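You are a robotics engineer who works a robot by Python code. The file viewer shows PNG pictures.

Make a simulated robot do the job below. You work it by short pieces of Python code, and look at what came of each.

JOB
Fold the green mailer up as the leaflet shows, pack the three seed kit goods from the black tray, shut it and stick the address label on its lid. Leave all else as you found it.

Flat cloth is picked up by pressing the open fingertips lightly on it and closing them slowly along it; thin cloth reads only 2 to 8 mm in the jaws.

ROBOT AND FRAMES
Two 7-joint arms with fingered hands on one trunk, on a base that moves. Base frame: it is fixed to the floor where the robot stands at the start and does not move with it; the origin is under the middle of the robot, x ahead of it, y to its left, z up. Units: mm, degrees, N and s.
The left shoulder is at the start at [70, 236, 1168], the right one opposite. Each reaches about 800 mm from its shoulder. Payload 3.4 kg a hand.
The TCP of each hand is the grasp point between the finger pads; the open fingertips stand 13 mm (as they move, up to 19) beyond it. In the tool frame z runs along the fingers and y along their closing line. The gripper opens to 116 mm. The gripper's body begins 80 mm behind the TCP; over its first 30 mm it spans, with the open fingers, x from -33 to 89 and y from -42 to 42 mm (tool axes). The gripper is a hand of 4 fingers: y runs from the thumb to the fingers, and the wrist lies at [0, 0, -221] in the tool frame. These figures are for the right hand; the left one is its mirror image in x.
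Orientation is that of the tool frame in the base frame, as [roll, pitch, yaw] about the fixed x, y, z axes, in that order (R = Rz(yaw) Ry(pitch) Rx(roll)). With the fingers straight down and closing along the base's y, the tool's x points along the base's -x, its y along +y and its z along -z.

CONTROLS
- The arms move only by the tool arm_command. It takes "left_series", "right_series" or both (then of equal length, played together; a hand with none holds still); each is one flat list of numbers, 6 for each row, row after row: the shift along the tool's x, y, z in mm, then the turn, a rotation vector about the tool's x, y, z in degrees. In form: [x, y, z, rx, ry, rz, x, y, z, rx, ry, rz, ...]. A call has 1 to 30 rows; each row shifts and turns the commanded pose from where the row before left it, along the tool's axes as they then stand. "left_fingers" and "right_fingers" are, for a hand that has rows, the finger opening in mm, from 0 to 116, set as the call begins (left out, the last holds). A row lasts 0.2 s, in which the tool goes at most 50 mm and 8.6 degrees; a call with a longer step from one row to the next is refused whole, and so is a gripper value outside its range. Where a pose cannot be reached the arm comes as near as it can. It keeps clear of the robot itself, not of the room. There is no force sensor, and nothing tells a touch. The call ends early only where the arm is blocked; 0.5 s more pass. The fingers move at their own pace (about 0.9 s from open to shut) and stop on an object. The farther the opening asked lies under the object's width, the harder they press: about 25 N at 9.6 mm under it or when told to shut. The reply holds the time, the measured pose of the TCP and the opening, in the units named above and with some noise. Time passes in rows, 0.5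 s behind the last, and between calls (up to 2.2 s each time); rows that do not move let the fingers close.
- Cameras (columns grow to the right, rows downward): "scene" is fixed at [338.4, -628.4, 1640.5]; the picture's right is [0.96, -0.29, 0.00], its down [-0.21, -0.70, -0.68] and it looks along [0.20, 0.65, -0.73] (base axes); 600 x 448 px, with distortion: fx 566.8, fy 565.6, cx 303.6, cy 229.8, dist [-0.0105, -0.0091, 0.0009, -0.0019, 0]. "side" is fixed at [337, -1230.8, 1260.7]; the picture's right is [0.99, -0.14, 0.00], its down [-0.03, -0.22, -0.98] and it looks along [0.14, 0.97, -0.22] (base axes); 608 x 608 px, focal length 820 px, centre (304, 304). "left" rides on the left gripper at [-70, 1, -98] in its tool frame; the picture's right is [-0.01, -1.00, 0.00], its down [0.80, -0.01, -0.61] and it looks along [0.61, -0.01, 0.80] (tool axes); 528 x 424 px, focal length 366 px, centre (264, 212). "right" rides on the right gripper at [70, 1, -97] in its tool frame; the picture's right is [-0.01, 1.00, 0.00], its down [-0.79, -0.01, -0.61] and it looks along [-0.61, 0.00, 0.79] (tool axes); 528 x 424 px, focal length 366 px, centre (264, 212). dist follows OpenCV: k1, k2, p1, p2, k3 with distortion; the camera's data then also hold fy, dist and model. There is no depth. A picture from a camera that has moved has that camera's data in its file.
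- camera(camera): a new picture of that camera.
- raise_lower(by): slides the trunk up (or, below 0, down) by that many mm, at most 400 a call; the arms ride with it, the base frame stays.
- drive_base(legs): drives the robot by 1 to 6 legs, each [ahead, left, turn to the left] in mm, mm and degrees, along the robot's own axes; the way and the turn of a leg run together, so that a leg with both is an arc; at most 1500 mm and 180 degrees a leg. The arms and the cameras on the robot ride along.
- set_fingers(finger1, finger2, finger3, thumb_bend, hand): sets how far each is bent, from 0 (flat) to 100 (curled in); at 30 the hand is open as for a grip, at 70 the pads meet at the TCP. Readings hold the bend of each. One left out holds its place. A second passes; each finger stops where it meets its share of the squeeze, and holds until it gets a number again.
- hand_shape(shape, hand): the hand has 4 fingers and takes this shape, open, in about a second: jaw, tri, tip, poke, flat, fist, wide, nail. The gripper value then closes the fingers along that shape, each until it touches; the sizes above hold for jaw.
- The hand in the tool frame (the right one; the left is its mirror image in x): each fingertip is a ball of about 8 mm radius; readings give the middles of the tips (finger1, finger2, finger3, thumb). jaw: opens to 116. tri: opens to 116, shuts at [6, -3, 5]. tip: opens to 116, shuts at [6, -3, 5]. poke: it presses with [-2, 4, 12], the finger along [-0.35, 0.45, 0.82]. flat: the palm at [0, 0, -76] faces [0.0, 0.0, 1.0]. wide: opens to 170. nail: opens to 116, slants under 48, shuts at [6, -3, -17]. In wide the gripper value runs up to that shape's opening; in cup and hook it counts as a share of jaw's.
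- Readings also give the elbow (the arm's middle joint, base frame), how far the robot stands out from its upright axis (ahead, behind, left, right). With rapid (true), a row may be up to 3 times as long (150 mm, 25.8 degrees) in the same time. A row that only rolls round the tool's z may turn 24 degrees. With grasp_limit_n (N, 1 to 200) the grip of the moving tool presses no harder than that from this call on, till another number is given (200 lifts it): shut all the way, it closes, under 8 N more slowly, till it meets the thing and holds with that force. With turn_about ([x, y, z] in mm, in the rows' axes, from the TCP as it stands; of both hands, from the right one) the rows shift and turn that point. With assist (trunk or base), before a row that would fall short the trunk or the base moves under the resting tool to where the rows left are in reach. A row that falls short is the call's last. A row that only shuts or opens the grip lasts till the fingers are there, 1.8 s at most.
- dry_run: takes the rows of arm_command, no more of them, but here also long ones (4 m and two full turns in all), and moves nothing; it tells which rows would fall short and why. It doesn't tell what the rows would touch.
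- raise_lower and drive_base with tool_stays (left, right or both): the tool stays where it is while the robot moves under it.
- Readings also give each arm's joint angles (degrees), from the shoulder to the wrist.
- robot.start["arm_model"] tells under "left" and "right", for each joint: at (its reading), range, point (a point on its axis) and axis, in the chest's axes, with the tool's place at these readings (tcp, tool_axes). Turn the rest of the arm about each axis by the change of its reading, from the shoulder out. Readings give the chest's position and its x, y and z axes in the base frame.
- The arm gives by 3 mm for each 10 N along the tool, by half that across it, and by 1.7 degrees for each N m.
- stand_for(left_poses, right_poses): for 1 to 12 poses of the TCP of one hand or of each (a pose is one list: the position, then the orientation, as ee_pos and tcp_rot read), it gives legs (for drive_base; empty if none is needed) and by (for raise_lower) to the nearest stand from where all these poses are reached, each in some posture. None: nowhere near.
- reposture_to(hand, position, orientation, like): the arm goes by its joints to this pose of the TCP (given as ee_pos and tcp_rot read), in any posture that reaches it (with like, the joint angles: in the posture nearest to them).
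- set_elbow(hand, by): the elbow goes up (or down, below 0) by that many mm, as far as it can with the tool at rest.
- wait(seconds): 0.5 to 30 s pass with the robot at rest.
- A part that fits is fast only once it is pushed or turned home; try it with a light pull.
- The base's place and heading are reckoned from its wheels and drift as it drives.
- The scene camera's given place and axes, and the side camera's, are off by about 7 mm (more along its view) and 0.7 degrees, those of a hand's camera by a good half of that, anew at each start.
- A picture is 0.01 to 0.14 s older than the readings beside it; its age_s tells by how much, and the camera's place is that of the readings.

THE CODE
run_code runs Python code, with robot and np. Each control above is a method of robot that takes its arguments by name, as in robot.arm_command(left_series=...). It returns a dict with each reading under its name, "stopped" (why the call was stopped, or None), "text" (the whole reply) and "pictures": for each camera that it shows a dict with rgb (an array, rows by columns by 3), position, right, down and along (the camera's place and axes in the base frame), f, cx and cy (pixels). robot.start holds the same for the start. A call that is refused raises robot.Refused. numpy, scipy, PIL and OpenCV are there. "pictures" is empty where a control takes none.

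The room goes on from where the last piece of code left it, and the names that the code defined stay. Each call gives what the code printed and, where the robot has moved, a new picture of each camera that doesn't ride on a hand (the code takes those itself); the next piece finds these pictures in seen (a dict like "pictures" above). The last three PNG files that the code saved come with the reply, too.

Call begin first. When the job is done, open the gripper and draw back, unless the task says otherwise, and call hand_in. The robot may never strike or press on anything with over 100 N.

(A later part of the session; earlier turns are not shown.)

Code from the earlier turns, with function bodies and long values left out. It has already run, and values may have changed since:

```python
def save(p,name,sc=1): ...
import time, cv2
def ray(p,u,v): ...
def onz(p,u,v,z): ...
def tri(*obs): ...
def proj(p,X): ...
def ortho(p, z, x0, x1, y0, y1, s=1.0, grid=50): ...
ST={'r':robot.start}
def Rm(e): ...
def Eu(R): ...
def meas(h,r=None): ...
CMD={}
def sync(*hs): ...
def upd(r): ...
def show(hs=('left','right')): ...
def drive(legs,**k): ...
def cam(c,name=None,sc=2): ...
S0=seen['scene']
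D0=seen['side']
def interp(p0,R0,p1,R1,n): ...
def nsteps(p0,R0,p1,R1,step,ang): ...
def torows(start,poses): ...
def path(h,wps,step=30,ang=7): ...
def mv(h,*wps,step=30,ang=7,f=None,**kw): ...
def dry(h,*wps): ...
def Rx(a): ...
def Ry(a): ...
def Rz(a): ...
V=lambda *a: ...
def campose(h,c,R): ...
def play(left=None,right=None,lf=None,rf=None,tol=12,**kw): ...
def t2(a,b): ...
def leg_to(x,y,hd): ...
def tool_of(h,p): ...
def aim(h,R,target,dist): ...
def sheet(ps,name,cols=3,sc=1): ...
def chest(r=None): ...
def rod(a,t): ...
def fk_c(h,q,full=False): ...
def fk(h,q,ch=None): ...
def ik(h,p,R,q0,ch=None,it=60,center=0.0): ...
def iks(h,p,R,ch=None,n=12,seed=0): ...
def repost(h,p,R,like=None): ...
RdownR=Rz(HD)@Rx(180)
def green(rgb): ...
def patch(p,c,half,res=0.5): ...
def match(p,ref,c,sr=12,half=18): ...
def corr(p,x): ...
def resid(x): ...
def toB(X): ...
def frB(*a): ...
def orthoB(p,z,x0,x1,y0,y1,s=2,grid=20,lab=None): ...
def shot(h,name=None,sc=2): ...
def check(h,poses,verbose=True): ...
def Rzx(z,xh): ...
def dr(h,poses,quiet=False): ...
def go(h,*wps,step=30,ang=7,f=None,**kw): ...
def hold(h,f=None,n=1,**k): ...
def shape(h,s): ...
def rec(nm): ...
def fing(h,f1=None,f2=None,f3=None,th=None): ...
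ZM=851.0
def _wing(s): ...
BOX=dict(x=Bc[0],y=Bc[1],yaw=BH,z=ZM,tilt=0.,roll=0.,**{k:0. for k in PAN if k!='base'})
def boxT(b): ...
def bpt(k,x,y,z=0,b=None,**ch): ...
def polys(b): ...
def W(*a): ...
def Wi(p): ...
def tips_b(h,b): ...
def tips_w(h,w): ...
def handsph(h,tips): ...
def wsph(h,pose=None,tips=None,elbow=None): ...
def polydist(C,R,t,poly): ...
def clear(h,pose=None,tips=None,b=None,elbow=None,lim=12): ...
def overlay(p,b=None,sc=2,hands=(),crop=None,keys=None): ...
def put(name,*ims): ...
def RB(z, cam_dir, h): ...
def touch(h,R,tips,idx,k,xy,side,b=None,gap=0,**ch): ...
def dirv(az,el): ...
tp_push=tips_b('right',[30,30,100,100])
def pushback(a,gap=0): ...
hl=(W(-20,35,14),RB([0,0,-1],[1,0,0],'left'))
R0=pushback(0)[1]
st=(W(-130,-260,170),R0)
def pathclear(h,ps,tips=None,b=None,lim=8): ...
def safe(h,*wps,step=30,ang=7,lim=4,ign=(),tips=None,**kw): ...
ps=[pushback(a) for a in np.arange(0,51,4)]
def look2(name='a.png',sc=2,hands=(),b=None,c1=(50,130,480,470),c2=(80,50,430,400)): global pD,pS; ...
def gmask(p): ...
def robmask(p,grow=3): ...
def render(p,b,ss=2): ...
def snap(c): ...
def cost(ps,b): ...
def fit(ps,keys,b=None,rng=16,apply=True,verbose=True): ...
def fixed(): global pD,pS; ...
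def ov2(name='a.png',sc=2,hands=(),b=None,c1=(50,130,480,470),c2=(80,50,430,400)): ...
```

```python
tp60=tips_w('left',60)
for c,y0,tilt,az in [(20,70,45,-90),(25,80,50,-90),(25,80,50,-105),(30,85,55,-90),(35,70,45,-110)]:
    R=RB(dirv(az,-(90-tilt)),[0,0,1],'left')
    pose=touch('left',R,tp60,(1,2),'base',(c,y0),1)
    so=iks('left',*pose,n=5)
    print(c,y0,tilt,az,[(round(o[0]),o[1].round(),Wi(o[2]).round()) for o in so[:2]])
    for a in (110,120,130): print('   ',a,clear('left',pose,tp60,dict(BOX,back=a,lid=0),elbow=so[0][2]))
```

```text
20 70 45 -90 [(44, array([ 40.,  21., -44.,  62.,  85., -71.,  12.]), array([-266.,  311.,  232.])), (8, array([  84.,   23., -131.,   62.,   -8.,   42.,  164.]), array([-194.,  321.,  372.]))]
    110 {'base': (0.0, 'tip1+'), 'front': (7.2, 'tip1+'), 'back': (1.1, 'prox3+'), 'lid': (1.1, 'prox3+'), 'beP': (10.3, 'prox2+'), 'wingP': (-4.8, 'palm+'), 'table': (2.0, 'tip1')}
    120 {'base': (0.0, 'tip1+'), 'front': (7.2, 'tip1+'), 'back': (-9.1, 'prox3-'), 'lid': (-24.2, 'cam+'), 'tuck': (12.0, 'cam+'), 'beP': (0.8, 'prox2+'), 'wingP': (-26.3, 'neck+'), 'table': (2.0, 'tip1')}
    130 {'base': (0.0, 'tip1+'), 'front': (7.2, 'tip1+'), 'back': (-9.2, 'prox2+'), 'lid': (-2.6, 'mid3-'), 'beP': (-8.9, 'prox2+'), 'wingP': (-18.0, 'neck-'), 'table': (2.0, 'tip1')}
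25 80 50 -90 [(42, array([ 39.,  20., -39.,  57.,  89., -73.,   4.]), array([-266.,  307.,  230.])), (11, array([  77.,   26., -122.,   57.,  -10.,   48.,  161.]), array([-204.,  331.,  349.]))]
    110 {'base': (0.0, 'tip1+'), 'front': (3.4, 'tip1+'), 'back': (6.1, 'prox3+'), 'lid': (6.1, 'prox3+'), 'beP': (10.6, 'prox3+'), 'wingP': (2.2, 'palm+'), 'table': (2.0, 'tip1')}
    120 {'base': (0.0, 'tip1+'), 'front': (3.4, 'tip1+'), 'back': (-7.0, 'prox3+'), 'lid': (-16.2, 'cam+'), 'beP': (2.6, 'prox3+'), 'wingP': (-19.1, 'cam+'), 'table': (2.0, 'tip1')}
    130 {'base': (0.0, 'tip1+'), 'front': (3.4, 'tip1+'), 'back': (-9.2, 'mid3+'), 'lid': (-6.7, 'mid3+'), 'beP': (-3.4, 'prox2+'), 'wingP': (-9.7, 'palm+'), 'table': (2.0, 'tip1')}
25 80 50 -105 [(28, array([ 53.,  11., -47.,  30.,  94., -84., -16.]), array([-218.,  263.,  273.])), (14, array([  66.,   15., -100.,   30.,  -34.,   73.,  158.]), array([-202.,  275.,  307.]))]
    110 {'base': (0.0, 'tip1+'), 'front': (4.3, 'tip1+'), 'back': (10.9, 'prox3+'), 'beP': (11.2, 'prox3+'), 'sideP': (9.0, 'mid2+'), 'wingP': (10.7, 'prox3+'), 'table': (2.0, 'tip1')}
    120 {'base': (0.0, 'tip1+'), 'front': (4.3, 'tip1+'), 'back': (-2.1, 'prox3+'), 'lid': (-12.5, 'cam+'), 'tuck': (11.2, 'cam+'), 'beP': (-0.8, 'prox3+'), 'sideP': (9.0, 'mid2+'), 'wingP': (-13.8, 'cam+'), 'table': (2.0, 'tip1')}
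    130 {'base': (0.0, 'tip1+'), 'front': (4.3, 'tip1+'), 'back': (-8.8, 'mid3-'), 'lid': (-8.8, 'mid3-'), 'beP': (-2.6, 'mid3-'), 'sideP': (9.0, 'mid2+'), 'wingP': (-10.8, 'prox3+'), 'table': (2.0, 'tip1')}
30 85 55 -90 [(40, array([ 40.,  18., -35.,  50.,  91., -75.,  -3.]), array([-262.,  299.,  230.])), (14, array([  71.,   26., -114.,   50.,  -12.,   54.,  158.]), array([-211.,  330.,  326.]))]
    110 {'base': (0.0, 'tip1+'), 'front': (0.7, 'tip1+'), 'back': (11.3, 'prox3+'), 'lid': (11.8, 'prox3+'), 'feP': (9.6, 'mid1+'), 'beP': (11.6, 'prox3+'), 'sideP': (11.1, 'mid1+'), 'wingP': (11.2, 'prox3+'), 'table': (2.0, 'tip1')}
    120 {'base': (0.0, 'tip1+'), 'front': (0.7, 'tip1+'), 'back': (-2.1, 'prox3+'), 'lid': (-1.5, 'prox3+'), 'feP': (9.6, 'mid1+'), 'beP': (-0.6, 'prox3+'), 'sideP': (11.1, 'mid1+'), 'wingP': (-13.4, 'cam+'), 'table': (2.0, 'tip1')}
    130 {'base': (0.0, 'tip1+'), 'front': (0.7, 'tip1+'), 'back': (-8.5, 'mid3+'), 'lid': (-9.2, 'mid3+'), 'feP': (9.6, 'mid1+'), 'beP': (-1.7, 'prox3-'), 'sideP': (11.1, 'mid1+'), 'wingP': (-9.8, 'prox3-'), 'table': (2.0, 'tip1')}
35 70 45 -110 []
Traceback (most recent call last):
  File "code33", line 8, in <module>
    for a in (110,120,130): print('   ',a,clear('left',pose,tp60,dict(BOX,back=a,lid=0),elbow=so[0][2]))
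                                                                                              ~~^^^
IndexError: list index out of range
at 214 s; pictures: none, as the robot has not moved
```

```python
for bl_,c,y0,tilt,az in [(40,20,80,45,-90),(40,25,85,55,-90),(50,25,85,55,-90),(40,25,85,55,-80),(30,25,85,60,-85),(60,25,85,45,-90)]:
    R=RB(dirv(az,-(90-tilt)),[1,0,0],'left')
    tp_=tips_b('left',[bl_,bl_,100,100]);idx=(0,1)
    pose=touch('left',R,tp_,idx,'base',(c,y0),1)
    so=iks('left',*pose,n=5)
    print(bl_,c,y0,tilt,az,R[2,1].round(2),[(round(o[0]),o[1].round(),Wi(o[2]).round()) for o in so[:1]])
    if so:
      for a in (120,130): print('   ',a,clear('left',pose,tp_,dict(BOX,back=a,lid=0),elbow=so[0][2]))
```

```text
40 20 80 45 -90 -0.71 [(53, array([ 56.,  30., -74.,  67., -72.,  57., -74.]), array([-239.,  345.,  286.]))]
    120 {'base': (0.0, 'tip0+'), 'lid': (-10.5, 'prox2-'), 'wingP': (-36.9, 'neck-'), 'table': (2.0, 'tip0')}
    130 {'base': (0.0, 'tip0+'), 'lid': (-10.1, 'mid2-'), 'wingP': (-10.6, 'prox1-'), 'table': (2.0, 'tip0')}
40 25 85 55 -90 -0.82 [(53, array([ 52.,  30., -69.,  60., -61.,  60., -88.]), array([-248.,  345.,  274.]))]
    120 {'base': (0.0, 'tip0+'), 'lid': (-1.9, 'prox2+'), 'sideP': (10.0, 'mid0+'), 'wingP': (-11.4, 'neck+'), 'table': (2.0, 'tip0')}
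    130 {'base': (0.0, 'tip0+'), 'lid': (-9.8, 'mid2-'), 'sideP': (10.0, 'mid0+'), 'wingP': (-9.9, 'palm+'), 'table': (2.0, 'tip0')}
50 25 85 55 -90 -0.82 [(52, array([ 51.,  29., -68.,  57., -60.,  61., -91.]), array([-249.,  342.,  270.]))]
    120 {'base': (0.0, 'tip0+'), 'lid': (6.9, 'prox2+'), 'sideP': (5.4, 'mid1+'), 'wingP': (-9.0, 'palm-'), 'table': (2.0, 'tip0')}
    130 {'base': (0.0, 'tip0+'), 'lid': (-10.9, 'prox2-'), 'sideP': (5.4, 'mid1+'), 'wingP': (-9.3, 'palm-'), 'table': (2.0, 'tip0')}
40 25 85 55 -80 -0.81 [(59, array([ 48.,  36., -68.,  73., -66.,  48., -82.]), array([-269.,  370.,  269.]))]
    120 {'base': (0.0, 'tip1+'), 'lid': (-10.8, 'prox2+'), 'sideP': (11.0, 'mid1+'), 'wingP': (-13.4, 'neck-'), 'table': (2.0, 'tip1')}
    130 {'base': (0.0, 'tip1+'), 'back': (11.7, 'tip2+'), 'lid': (-8.8, 'mid2+'), 'beP': (8.8, 'prox1+'), 'sideP': (11.0, 'mid1+'), 'wingP': (-10.9, 'prox1-'), 'table': (2.0, 'tip1')}
30 25 85 60 -85 -0.87 [(56, array([ 48.,  33., -65.,  67., -58.,  55., -89.]), array([-263.,  360.,  267.]))]
    120 {'base': (0.0, 'tip1+'), 'lid': (-9.9, 'prox2+'), 'wingP': (-10.0, 'prox2-'), 'table': (2.0, 'tip1')}
    130 {'base': (0.0, 'tip1+'), 'lid': (-8.5, 'mid2-'), 'wingP': (-10.9, 'prox1-'), 'table': (2.0, 'tip1')}
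60 25 85 45 -90 -0.71 [(53, array([ 54.,  30., -73.,  61., -70.,  58., -81.]), array([-242.,  344.,  281.]))]
    120 {'base': (0.0, 'tip0+'), 'lid': (4.2, 'palm+'), 'sideP': (5.6, 'mid0+'), 'wingP': (-15.0, 'neck+'), 'table': (2.0, 'tip0')}
    130 {'base': (0.0, 'tip0+'), 'lid': (-10.8, 'prox2+'), 'sideP': (5.6, 'mid0+'), 'wingP': (-12.2, 'neck-'), 'table': (2.0, 'tip0')}
at 214 s; pictures: none, as the robot has not moved
```

```python
for a in (72,76,80,84): print(a,clear('left',None,None,dict(BOX,back=a,lid=0),elbow=ST['r']['left_elbow'],lim=25))
ps=[pushback(a) for a in np.arange(4,77,4)]
assert dr('right',ps);play(right=ps)
BOX.update(back=76,lid=0);fit(fixed(),['back','lid'],rng=2)
play(right=[pushback(a) for a in np.arange(72,27,-4)])
BOX.update(back=46,lid=0);fit(fixed(),['back','lid'],rng=4);ov2()
```

```text
72 {'base': (0.1, 'tip3+'), 'back': (24.9, 'tip1+'), 'sideP': (1.7, 'tip1+'), 'table': (2.1, 'tip3')}
76 {'base': (0.1, 'tip3+'), 'back': (24.9, 'tip1+'), 'lid': (23.3, 'pod+'), 'tuck': (12.8, 'fore+'), 'sideP': (1.7, 'tip1+'), 'table': (2.1, 'tip3')}
80 {'base': (0.1, 'tip3+'), 'back': (24.8, 'tip1+'), 'lid': (14.0, 'pod+'), 'tuck': (-2.0, 'fore+'), 'beP': (24.9, 'tip1+'), 'sideP': (1.7, 'tip1+'), 'wingP': (21.7, 'fore+'), 'table': (2.1, 'tip3')}
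84 {'base': (0.1, 'tip3+'), 'back': (24.5, 'tip1+'), 'lid': (4.5, 'pod+'), 'tuck': (-14.4, 'fore+'), 'beP': (24.6, 'tip1+'), 'sideP': (1.7, 'tip1+'), 'wingP': (12.1, 'fore+'), 'table': (2.1, 'tip3')}
{'back': 75.2, 'lid': 0.5} 18338
{'back': 36.0, 'lid': 2.5} 18729
at 221 s; pictures: scene, side, a.png
```

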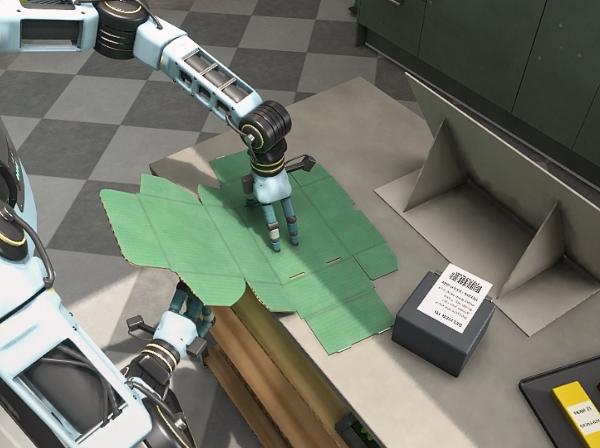

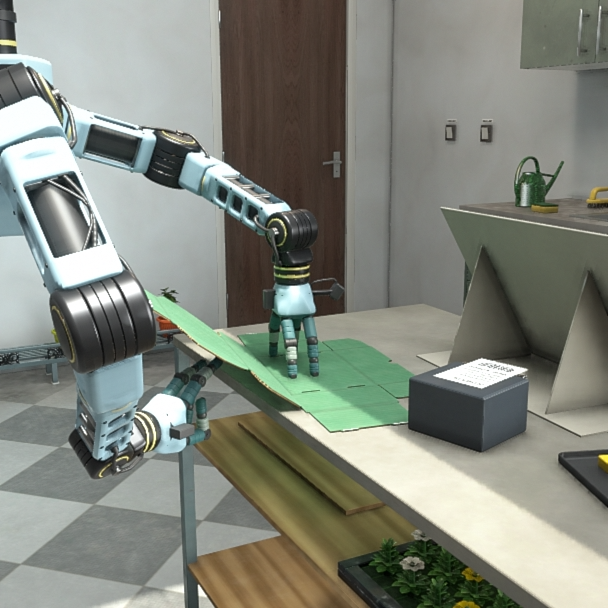

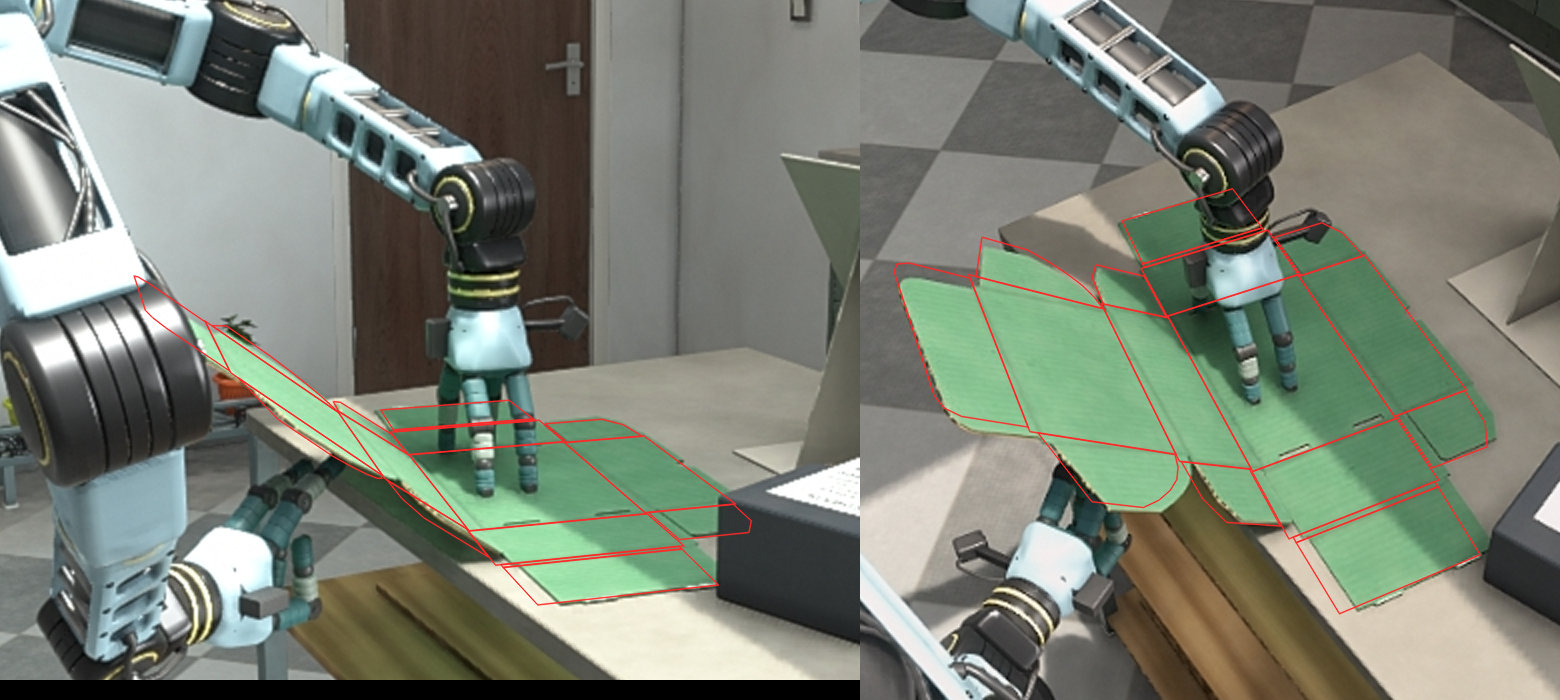

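```python
def roi(p,b,g=25):
    m=(render(p,b)>0.3).astype(np.uint8);return cv2.dilate(m,cv2.getStructuringElement(cv2.MORPH_ELLIPSE,(2*g+1,2*g+1)))
def cost(ps,b):
    return sum((np.abs(render(p,b)-gmask(p))*p['wt']).sum() for p in ps)
from scipy.optimize import minimize
def fit(ps,keys,b=None,rng=8,apply=True,verbose=True,g=25):
    b=dict(b or BOX)
    for p in ps: p['wt']=(1-p['rm'])*roi(p,b,g)
    sc=np.array([0.3 if k in('yaw','tilt','roll') else 1. for k in keys]);x0=np.array([b[k] for k in keys])
    f=lambda y: cost(ps,dict(b,**dict(zip(keys,x0+y*sc))))
    y=np.zeros(len(keys));best=f(y)
    for st in (rng,rng/3):
        sim=np.vstack([y]+[y+st*e for e in np.eye(len(keys))])
        r=minimize(f,y,method='Nelder-Mead',options=dict(initial_simplex=sim,xatol=0.15,fatol=1,maxfev=120*len(keys)));y=r.x;best=r.fun
    b.update(dict(zip(keys,[float(v) for v in x0+y*sc])))
    if verbose: print({k:round(float(b[k]),1) for k in keys},round(float(best)))
    if apply: BOX.update(b)
    return b
t=time.time();fit([pD,pS],['x','y','yaw','back','lid']);print(time.time()-t);ov2()
put('b.png',np.dstack([gmask(pS)*255,gmask(pS)*255,pS['rm']*255]).astype(np.uint8),np.dstack([gmask(pD)*255,gmask(pD)*255,pD['rm']*255]).astype(np.uint8))
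show()
```

```text
{'x': 516.3, 'y': 74.4, 'yaw': 8.6, 'back': 36.0, 'lid': 0.8} 2146
3.648547410964966
left pos [486.8 107.5 864.4] rot [ 179.8    0.2 -173.3] err [0.5 1.2 2.4] ang 0.4 w 115.2 J [  75.   13. -103.   72. -100.   70.  -29.] elb [ 296.  321. 1196.]
right pos [336.6   3.4 822.3] rot [ 93.4   0.  136.1] err [-1.   0.  -0.1] ang 0.3 w 34.4 J [  22.   40. -106.   91.   82.   62.  -44.] elb [ 214. -363. 1061.]
at 221 s; pictures: a.png, b.png
```

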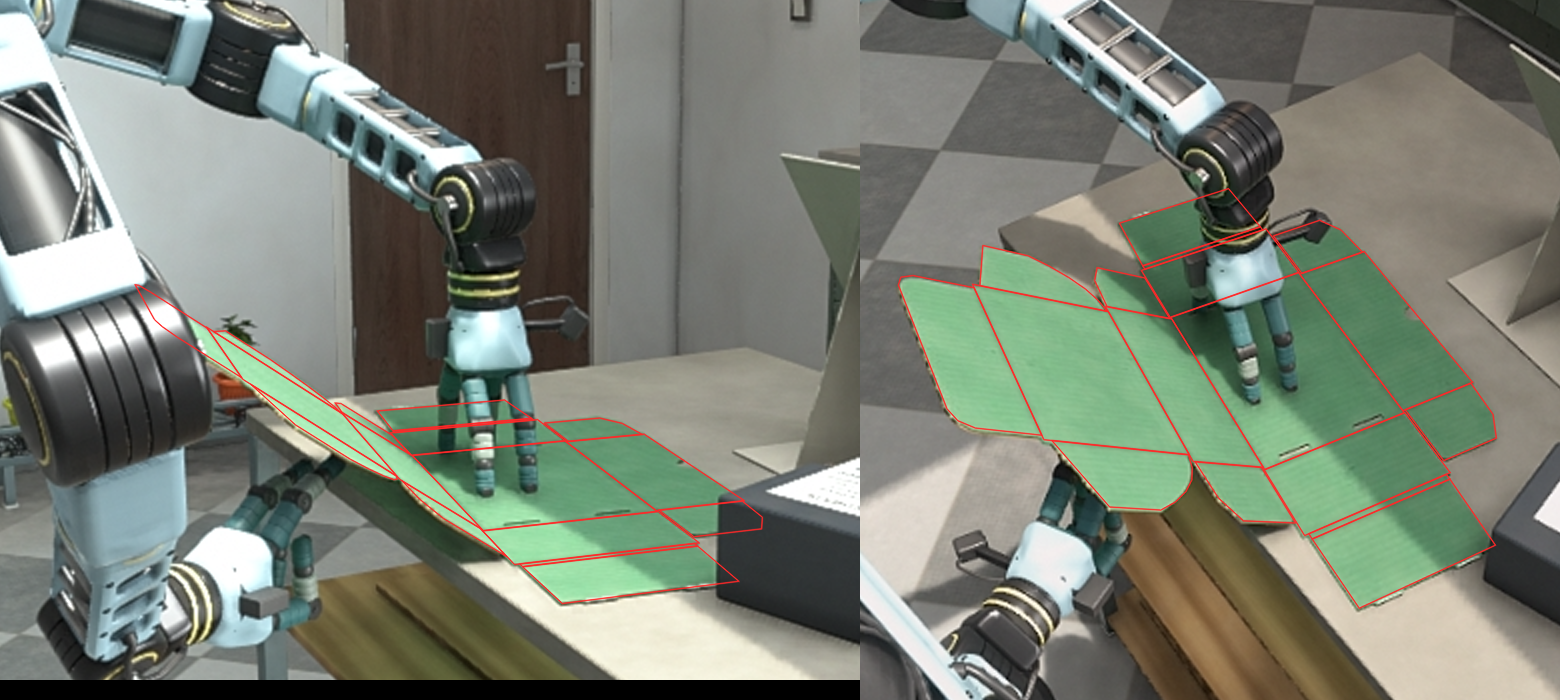

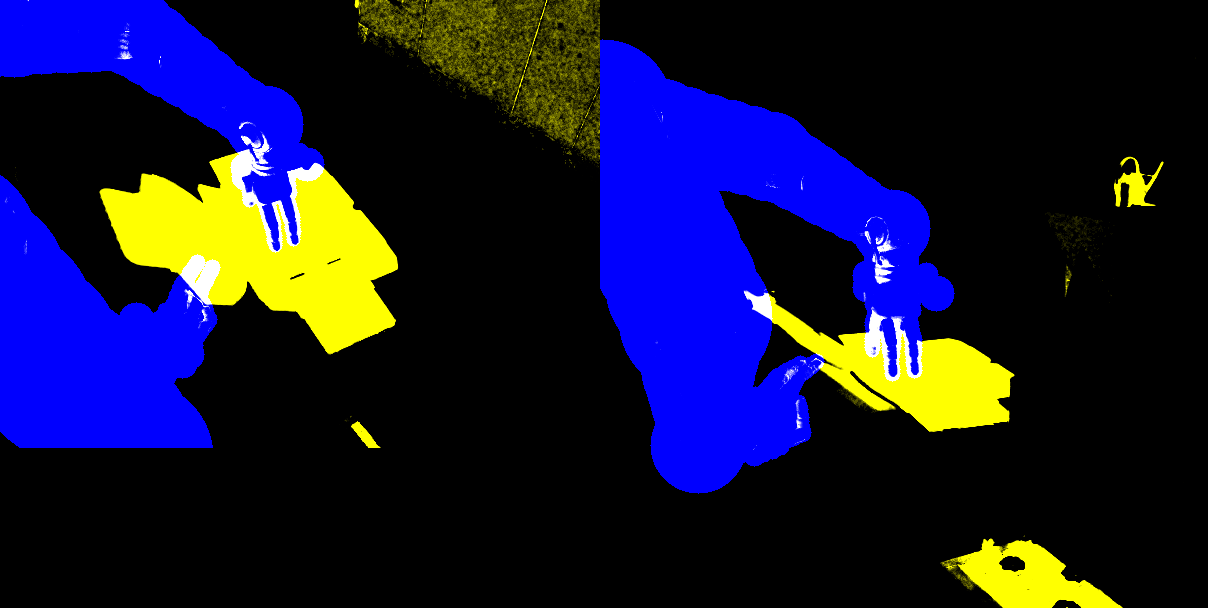

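```python
mv('left',CMD['left'][0]+V(0,0,40))
Rv_=RB([0,0,-1],[0,1,0],'left')
safe('left',W(0,180,90),(W(0,236,70),Rv_),f=None) if False else safe('left',W(0,180,90),(W(0,236,70),Rv_))
hold('left',96,2)
go('left',W(0,236,20),step=20);hold('left',None,2)
for z in (15,12,8.5):
    mv('left',W(0,236,z));print(z,Wi(meas('left')[0]),np.array(ST['r']['left_fingertips'])[:,2],ST['r']['left_tcp_rot'])
show()
def pushback(a,gap=0,y=25,r=115):
    el=5-0.3*a if a<90 else -22-(a-90)*0.7
    R=RB(dirv(40,el),dirv(130,0),'right')
    return touch('right',R,tp_push,(0,1),'back',(-71.5-r,y),-1,back=a,gap=gap)
for a in (30,60,90,110,125,140,150):
    b=dict(BOX,back=a,lid=0)
    print(a,Wi(pushback(a)[0]),clear('right',pushback(a),tp_push,b),clear('left',None,None,b,ST['r']['left_elbow']))
print(dr('right',path('right',[pushback(28)])+[pushback(a) for a in range(32,150,6)]))
```

```text
15 [ -0.7 236.3  18. ] [4.9 4.9 4.9 4.8] [179.9, 0.2, -81.6]
12 [ -0.4 235.6  14.5] [4.9 4.9 4.9 4.8] [179.9, 0.2, -81.6]
8.5 [  0.1 237.2  14.1] [4.9 4.  4.9 4.8] [-180.0, 0.3, -81.6]
left pos [481.1 309.  865.1] rot [-180.     0.3  -81.6] err [-0.1  1.2  5.6] ang 0.3 w 95.8 J [  75.   41. -101.   80.  -99.   68.   42.] elb [ 234.  434. 1206.]
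right pos [336.5   3.  822. ] rot [ 93.5   0.  136.1] err [-1.1 -0.4 -0.4] ang 0.3 w 34.4 J [  23.   40. -107.   91.   83.   62.  -44.] elb [ 214. -361. 1060.]
30 [-186.    18.8  -21.1] {'lid': (-0.0, 'tip1-')} {'inP': (0.1, 'tip2+'), 'table': (2.1, 'tip2')}
60 [-161.1   12.3   26.6] {'lid': (0.0, 'tip1-')} {'inP': (0.1, 'tip2+'), 'table': (2.1, 'tip2')}
90 [-115.2    6.1   55.7] {'lid': (0.0, 'tip1-')} {'inP': (0.1, 'tip2+'), 'table': (2.1, 'tip2')}
110 [-84.2  -2.5  64.6] {'lid': (-0.0, 'tip1-')} {'inP': (0.1, 'tip2+'), 'table': (2.1, 'tip2')}
125 [-60.4  -8.   63.3] {'lid': (-0.0, 'tip1-')} {'inP': (0.1, 'tip2+'), 'table': (2.1, 'tip2')}
140 [-38.7 -12.3  55.1] {'lid': (-0.0, 'tip1-')} {'inP': (0.1, 'tip2+'), 'table': (2.1, 'tip2')}
150 [-26.6 -14.5  46.1] {'lid': (-0.0, 'tip1-')} {'inP': (0.1, 'tip2+'), 'table': (2.1, 'tip2')}
True
at 232 s; pictures: scene, side
```

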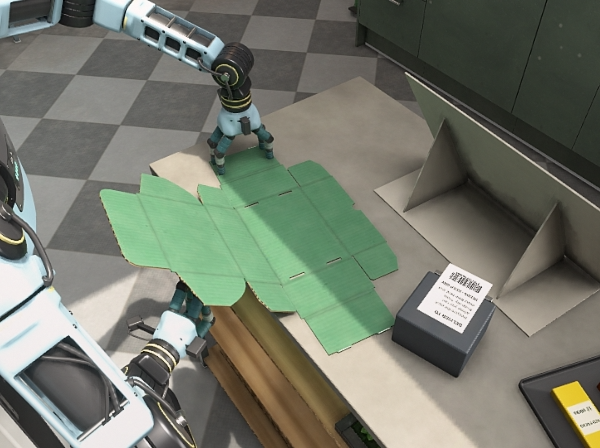

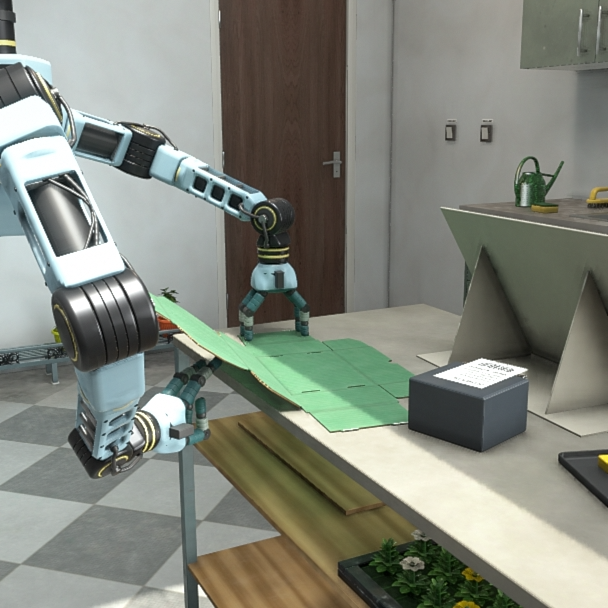

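```python
go('right',pushback(28))
play(right=[pushback(a) for a in np.arange(32,101,4)])
BOX.update(back=98,lid=5);fit(fixed(),['x','y','yaw','back','lid'],rng=4);ov2(c1=(50,60,480,470),c2=(80,0,430,400));show()
```

```text
{'x': 526.3, 'y': 92.2, 'yaw': 11.5, 'back': 89.1, 'lid': 9.1} 3740
left pos [481.1 307.4 864.7] rot [179.9   0.1 -81.5] err [-0.1 -0.4  5.2] ang 0.2 w 96.3 J [  75.   41. -101.   80.  -98.   68.   42.] elb [ 234.  434. 1206.]
right pos [417.5  62.5 913.1] rot [118.9  -0.3 138.2] err [0.4 1.4 0.5] ang 0.5 w 34.4 J [ 46.  45. -98. 121. 157.  43. -98.] elb [ 285. -371. 1118.]
at 238 s; pictures: scene, side, a.png
```

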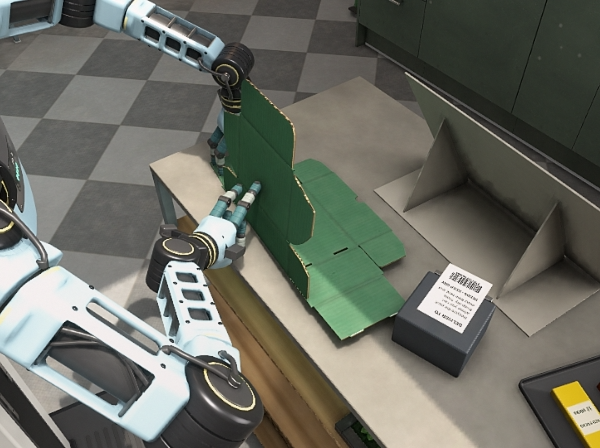

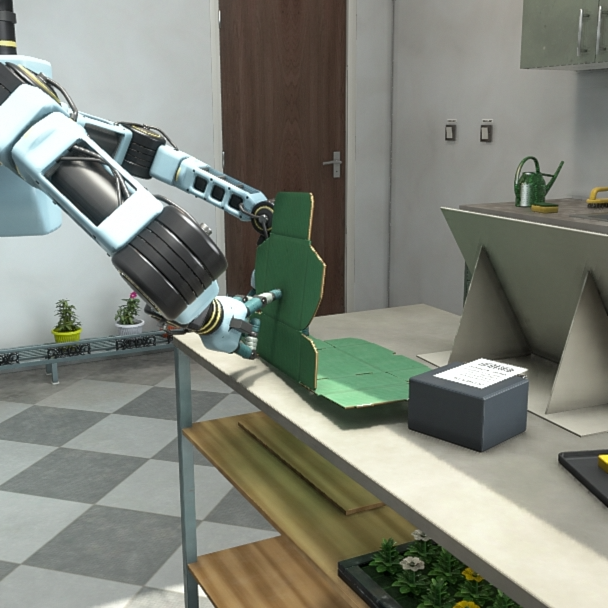

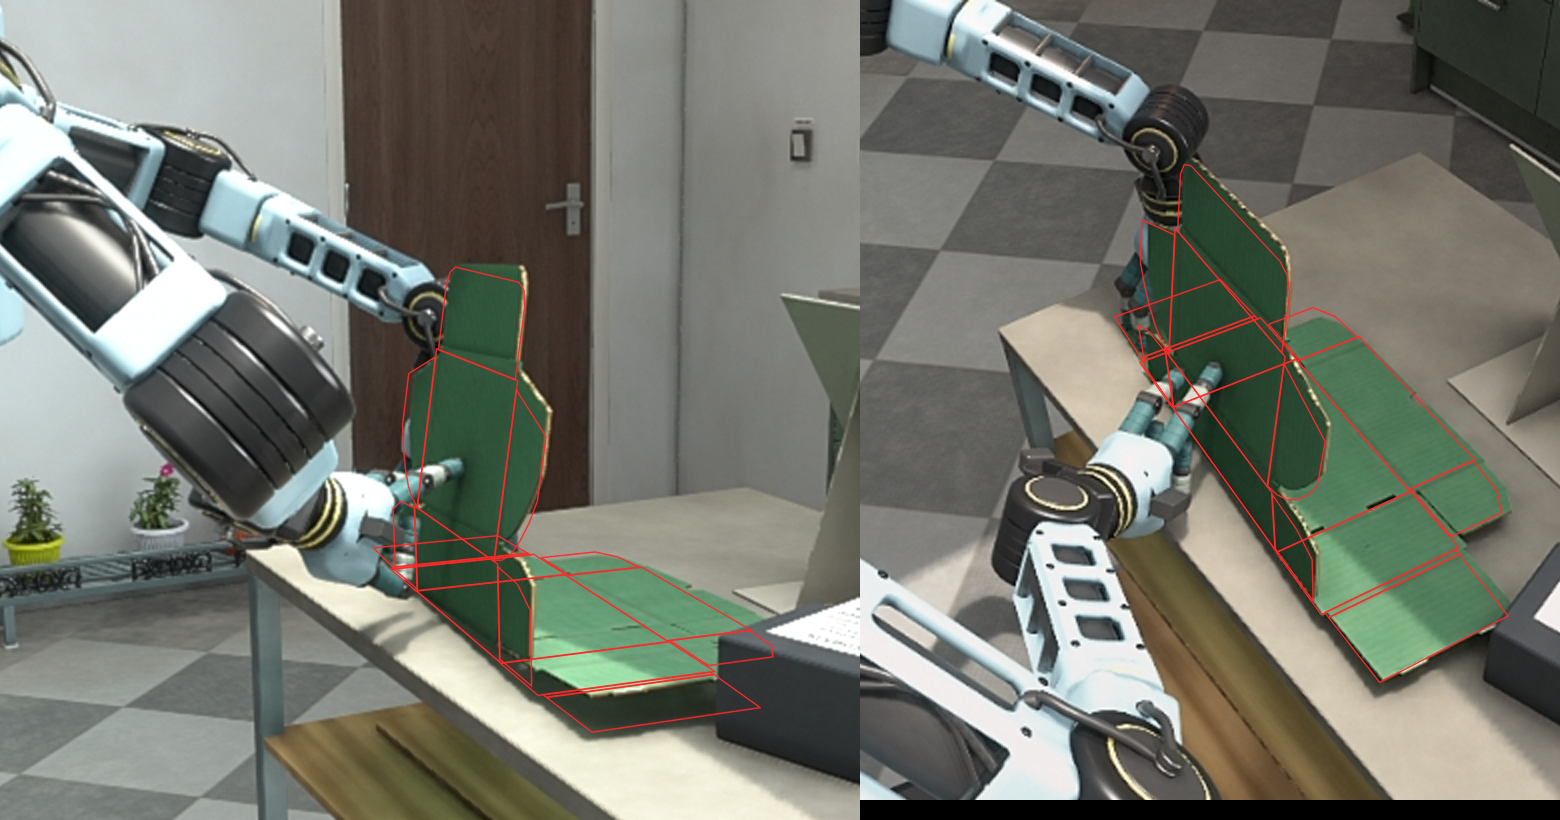

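```python
b1=fit([pD,pS],['x','y','z','yaw','roll','back','lid'],b=dict(BOX,roll=-4,z=ZM+12,y=78),rng=4,apply=False)
BOX.update(x=516.3,y=74.4,yaw=8.6)
play(right=[pushback(a) for a in np.arange(96,43,-4)])
BOX.update(back=55,lid=0);fit(fixed(),['x','y','yaw','back','lid'],rng=4);ov2(c1=(50,60,480,470),c2=(80,0,430,400));show()
```

```text
{'x': 524.6, 'y': 78.2, 'z': 861.3, 'yaw': 10.9, 'roll': -2.8, 'back': 89.4, 'lid': 9.9} 2985
{'x': 525.1, 'y': 83.7, 'yaw': 11.4, 'back': 55.4, 'lid': -2.6} 4987
left pos [481.2 307.6 864.6] rot [-180.     0.1  -81.6] err [-0.  -0.2  5.1] ang 0.2 w 96.4 J [  75.   41. -101.   80.  -98.   68.   42.] elb [ 234.  434. 1206.]
right pos [337.3  63.6 853.4] rot [ 98.   -0.3 138.3] err [-1.3  0.1 -0.3] ang 0.5 w 34.4 J [  23.   38. -100.  101.   94.   51.  -59.] elb [ 214. -354. 1055.]
at 241 s; pictures: scene, side, a.png
```

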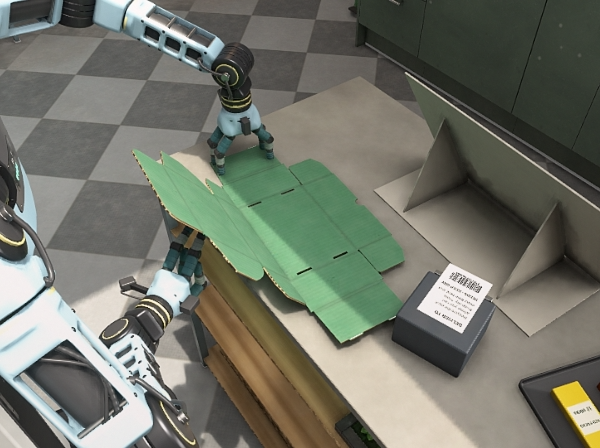

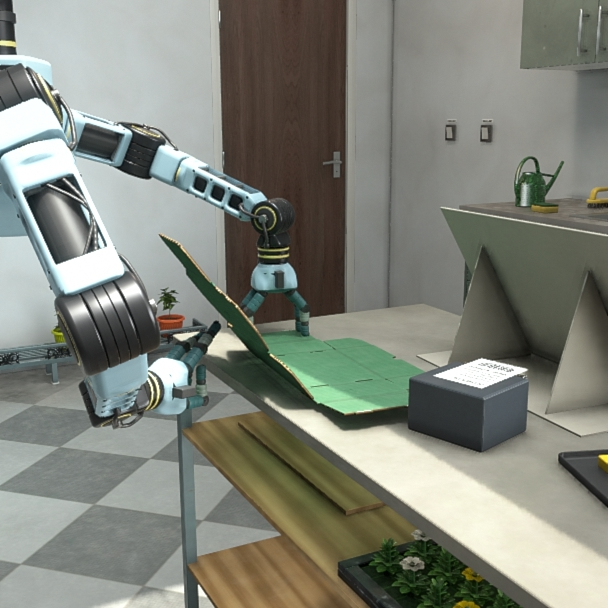

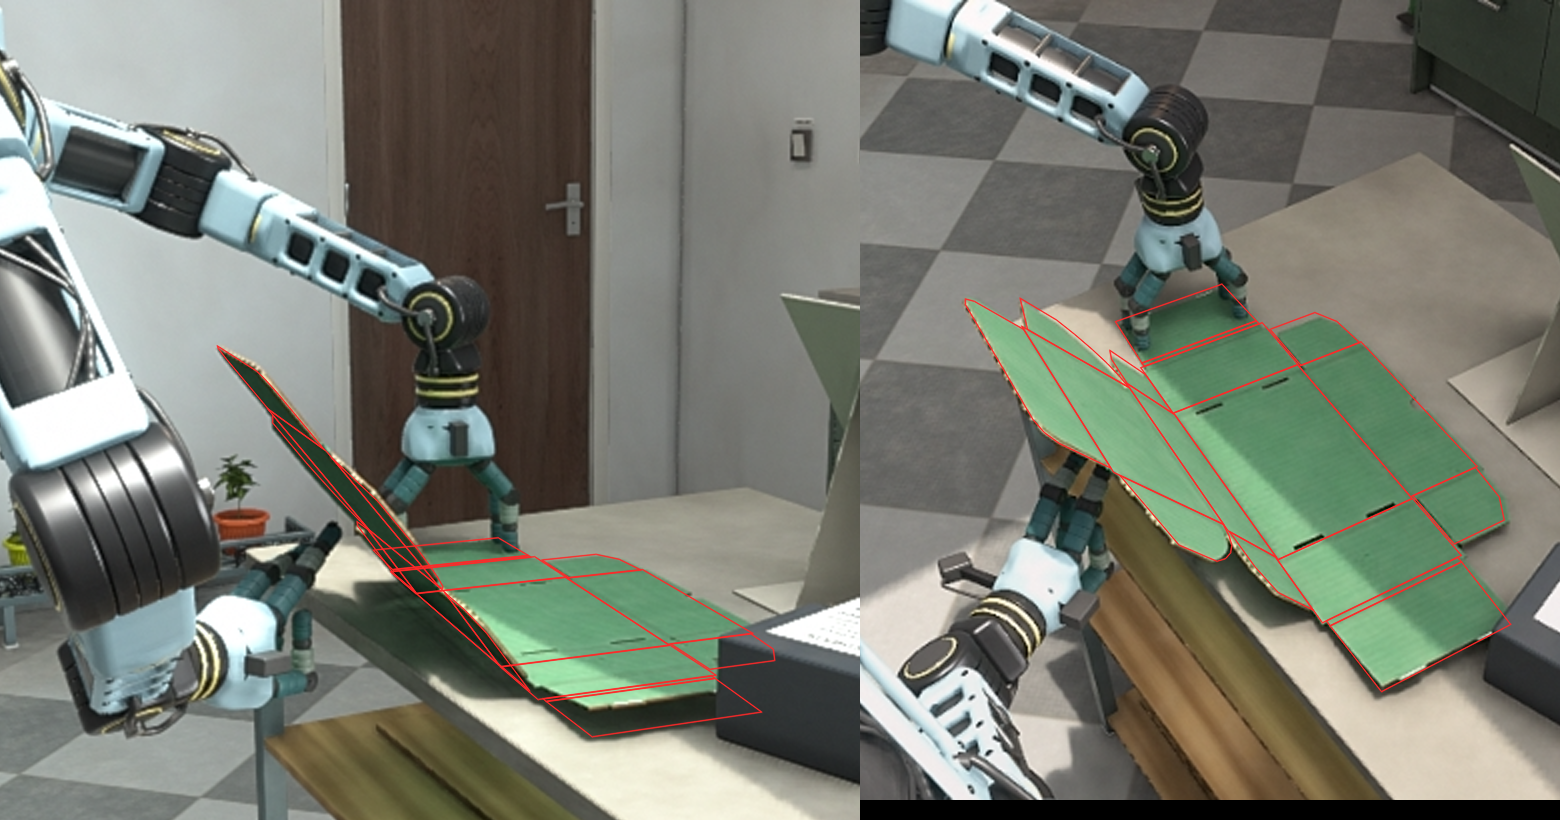

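```python
mv('right',CMD['right'][0]+V(-25,0,0))
mv('left',CMD['left'][0]+V(0,0,2.5))
mv('left',CMD['left'][0]+Rz(11)@V(-8,50,0),step=8)
BOX.update(x=BOX['x']-17,y=74+47);fit(fixed(),['x','y','yaw','back','lid'],rng=6);ov2(c1=(50,60,560,470),c2=(80,0,530,400));show()
def dif(p,q,box):
    a=cv2.cvtColor(p['rgb'],cv2.COLOR_RGB2GRAY).astype(np.float32)[box[1]:box[3],box[0]:box[2]];b=cv2.cvtColor(q['rgb'],cv2.COLOR_RGB2GRAY).astype(np.float32)[box[1]:box[3],box[0]:box[2]]
    return np.round(cv2.phaseCorrelate(a,b)[0],2).tolist()
print('dispenser shift px',dif(pS,S0,(400,255,505,385)),dif(pD,D0,(420,350,540,460)))
```

```text
{'x': 524.1, 'y': 77.2, 'yaw': 10.7, 'back': 53.3, 'lid': -0.9} 3887
left pos [464.8 354.7 864.7] rot [-180.     0.1  -81.6] err [ 1.  -0.6  2.7] ang 0.2 w 95.6 J [  76.   48. -103.   82.  -97.   66.   37.] elb [ 207.  458. 1216.]
right pos [313.3  61.4 855.1] rot [ 98.1  -0.3 138.3] err [-0.3 -2.1  1.4] ang 0.4 w 34.4 J [  21.   38. -102.  102.   94.   54.  -61.] elb [ 210. -350. 1052.]
dispenser shift px [0.05, 0.48] [0.03, 0.0]
at 244 s; pictures: scene, side, a.png
```

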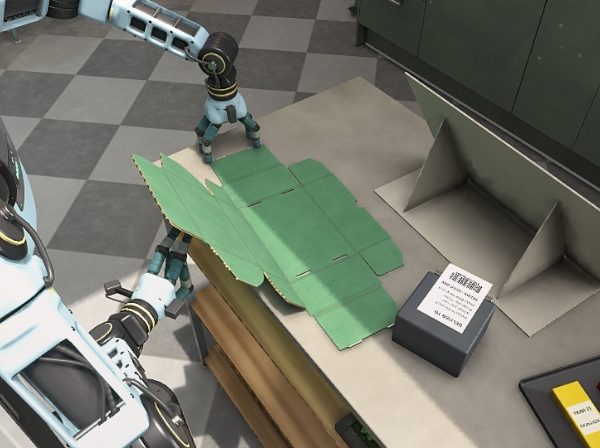

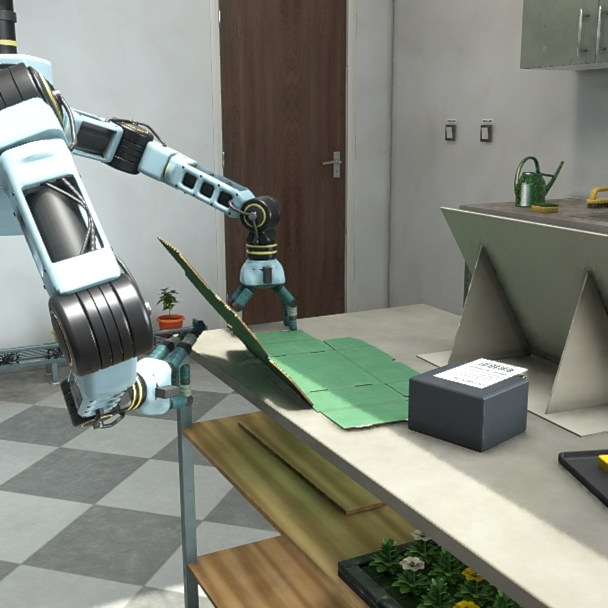

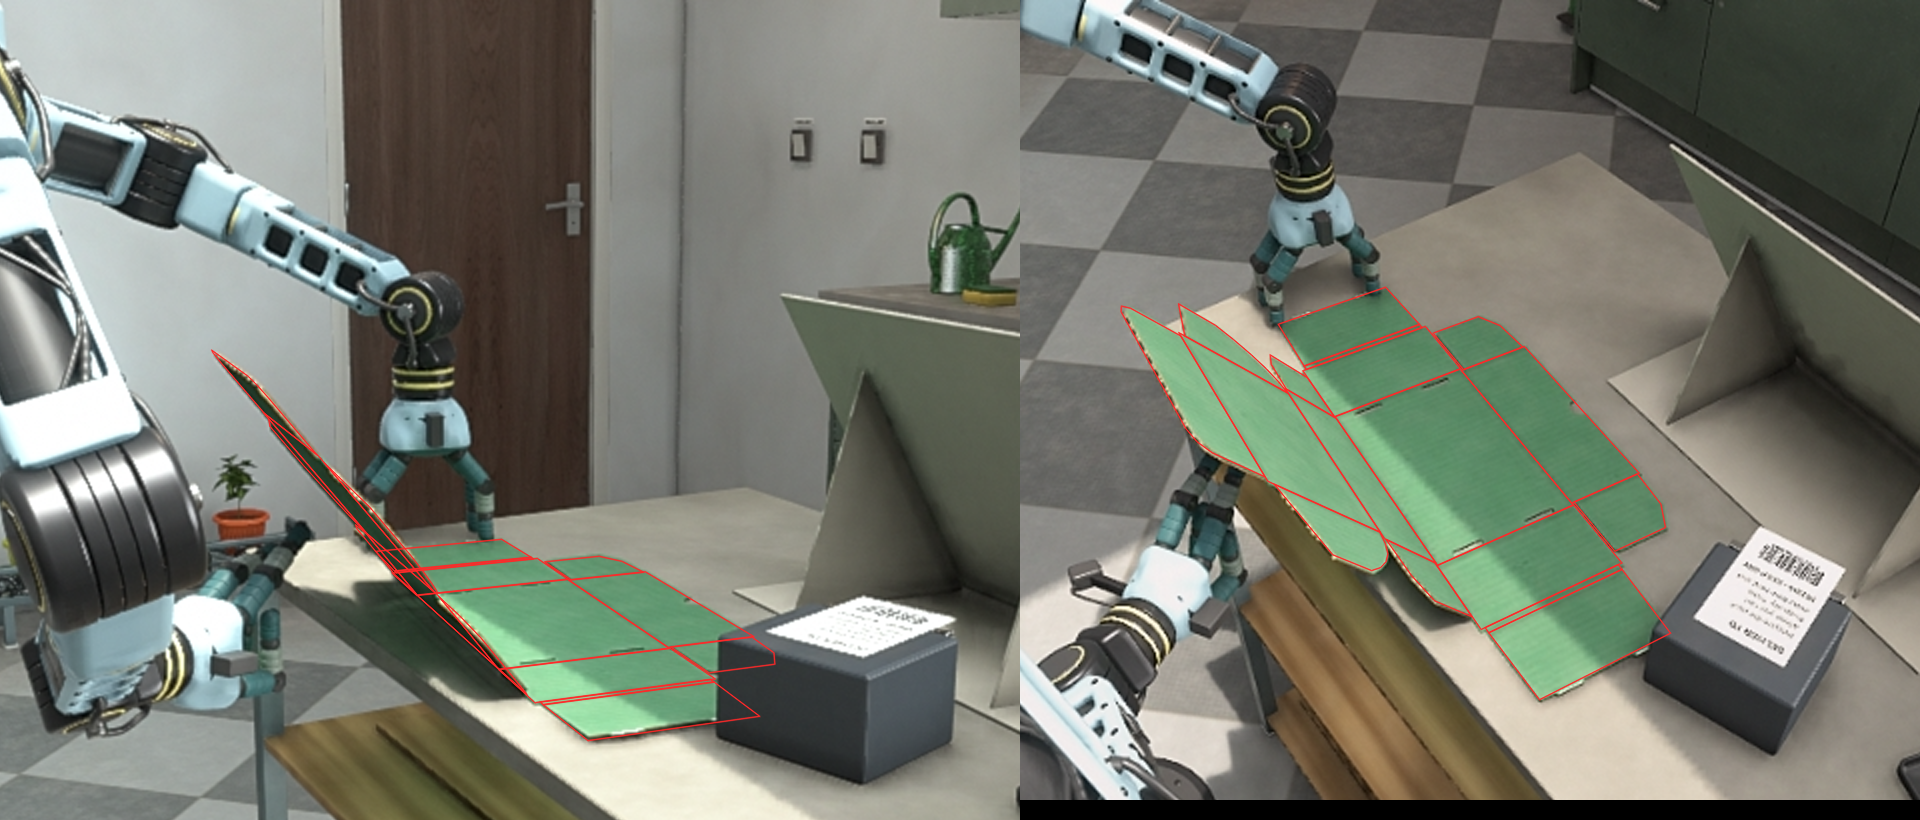

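```python
mv('left',CMD['left'][0]+V(0,0,60))
fit(fixed(),['x','y','yaw','back','lid'],rng=2)
res=[]
for w in (25,50):
  tp_=tips_w('left',w)
  for c in (25,35,45):
    for y0 in (95,125):
      for tilt in (40,50):
        for az in (-90,-100):
          for camup in (1,):
            R=RB(dirv(az,-(90-tilt)),[0,0,1],'left')
            if az!=-90:  # keep both lower tips on the table
                yv=R[:,1].copy();yv[2]=0
            pose=touch('left',R,tp_,(1,2),'base',(c,y0),1)
            worst=99
            for a,l in ((100,10),(115,10),(126,11)):
                cl=clear('left',pose,tp_,dict(BOX,back=a,lid=l),lim=40)
                worst=min([worst]+[v[0] for k,v in cl.items() if k in('back','lid','tuck','wingP','beP')])
            res.append((worst,w,c,y0,tilt,az))
for r_ in sorted(res,reverse=True)[:14]: print(r_)
```

```text
{'x': 524.2, 'y': 77.1, 'yaw': 10.7, 'back': 53.3, 'lid': -0.9} 3845
(-5.9, 50, 45, 125, 50, -90)
(-5.9, 25, 45, 125, 50, -90)
(-8.3, 50, 45, 125, 40, -90)
(-8.3, 25, 45, 125, 40, -90)
(-8.5, 50, 45, 125, 50, -100)
(-8.5, 50, 45, 125, 40, -100)
(-8.5, 25, 45, 125, 50, -100)
(-8.5, 25, 45, 125, 40, -100)
(-9.1, 50, 45, 95, 50, -100)
(-9.1, 25, 45, 95, 50, -100)
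(-9.9, 50, 45, 95, 50, -90)
(-9.9, 50, 35, 125, 50, -100)
(-9.9, 50, 35, 95, 50, -100)
(-9.9, 25, 45, 95, 50, -90)
at 245 s; pictures: scene, side
```

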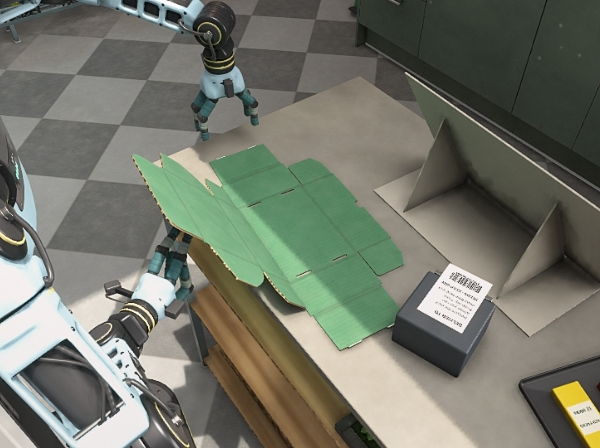

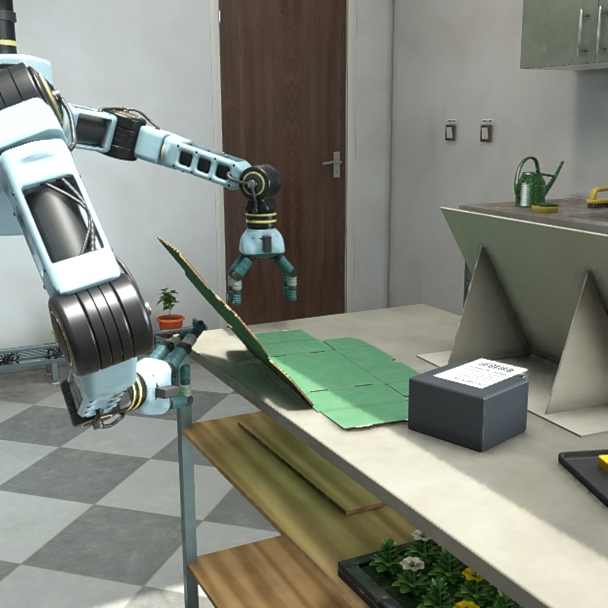

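```python
Rv_=RB([0,0,-1],[0,1,0],'left')
safe('left',(W(0,236,60),Rv_));go('left',W(0,236,18),step=20);hold('left',None,2)
mv('left',W(0,236,10));mv('left',W(0,236,3.5));show(['left']);print(ST['r']['left_fingertips'])
def pushback(a,gap=0,y=80,r=115):
    el=5-0.3*a if a<90 else -22-(a-90)*0.5
    R=RB(dirv(45,el),dirv(135,0),'right')
    return touch('right',R,tp_push,(0,1),'back',(-71.5-r,y),-1,back=a,gap=gap)
ps=path('right',[pushback(44)])+[pushback(a) for a in range(48,130,4)]
print(dr('right',ps))
for a in (50,90,110,128):
    b=dict(BOX,back=a-3,lid=10);print(a,clear('right',pushback(a),tp_push,b),clear('left',None,None,b,ST['r']['left_elbow']))
```

```text
left pos [478.6 309.8 865.7] rot [-179.9   -0.1  -79.5] err [-1.8  0.8 11.2] ang 0.2 w 95.3 J [  74.   41. -101.   79.  -98.   67.   43.] elb [ 229.  434. 1208.]
[[-19.2, 57.0, 3.8], [18.3, 56.7, 4.9], [19.8, -55.8, 4.8], [-19.0, -56.0, 4.4]]
True
50 {'lid': (-0.7, 'tip1-')} {'inP': (0.7, 'tip1+'), 'table': (2.7, 'tip1')}
90 {'lid': (0.3, 'tip1-')} {'inP': (0.7, 'tip1+'), 'table': (2.7, 'tip1')}
110 {'lid': (0.9, 'tip1-')} {'inP': (0.7, 'tip1+'), 'wingP': (11.5, 'pod+'), 'table': (2.7, 'tip1')}
128 {'lid': (1.3, 'tip1-')} {'inP': (0.7, 'tip1+'), 'table': (2.7, 'tip1')}
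at 250 s; pictures: scene, side
```

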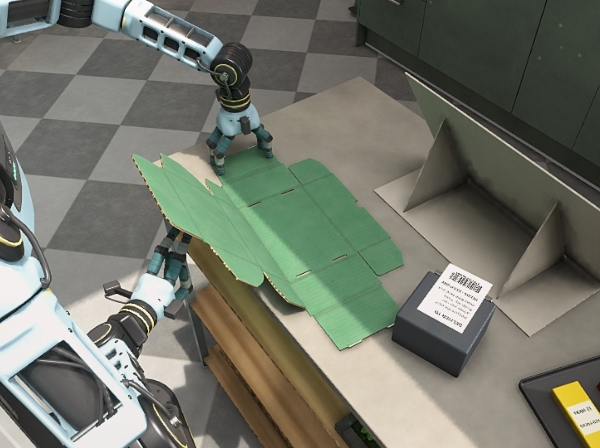

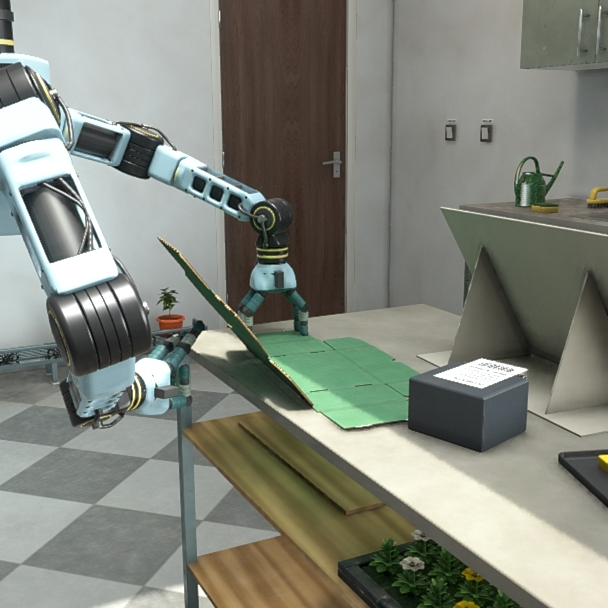

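```python
play(right=path('right',[pushback(44)])+[pushback(a) for a in range(48,121,4)])
B_=dict(BOX)
fit(fixed(),['x','y','yaw','back','lid'],b=dict(BOX,back=116,lid=10),rng=3,apply=False);ov2('b.png',b=dict(BOX,back=116,lid=10),c1=(150,100,480,470),c2=(130,40,480,400))
play(right=[pushback(a) for a in range(116,69,-4)])
BOX.update(back=82,lid=0);fit(fixed(),['x','y','yaw','back','lid'],rng=3);ov2(c1=(150,100,480,470),c2=(130,40,480,400));show()
```

```text
{'x': 523.4, 'y': 77.8, 'yaw': 10.8, 'back': 107.8, 'lid': 10.3} 1866
{'x': 524.6, 'y': 76.7, 'yaw': 10.5, 'back': 82.7, 'lid': -0.2} 2491
left pos [479.9 309.4 863.7] rot [-179.8   -0.1  -79.6] err [-0.5  0.4  9.2] ang 0.4 w 94.8 J [  76.   41. -103.   80.  -98.   66.   43.] elb [ 231.  434. 1207.]
right pos [371.4 114.1 889.9] rot [106.5  -0.1 145.4] err [ 0.9  1.6 -1.9] ang 0.3 w 34.4 J [  67.   23. -134.  109.  132.   60.  -58.] elb [ 353. -272. 1149.]
at 258 s; pictures: scene, side, b.png, a.png
```

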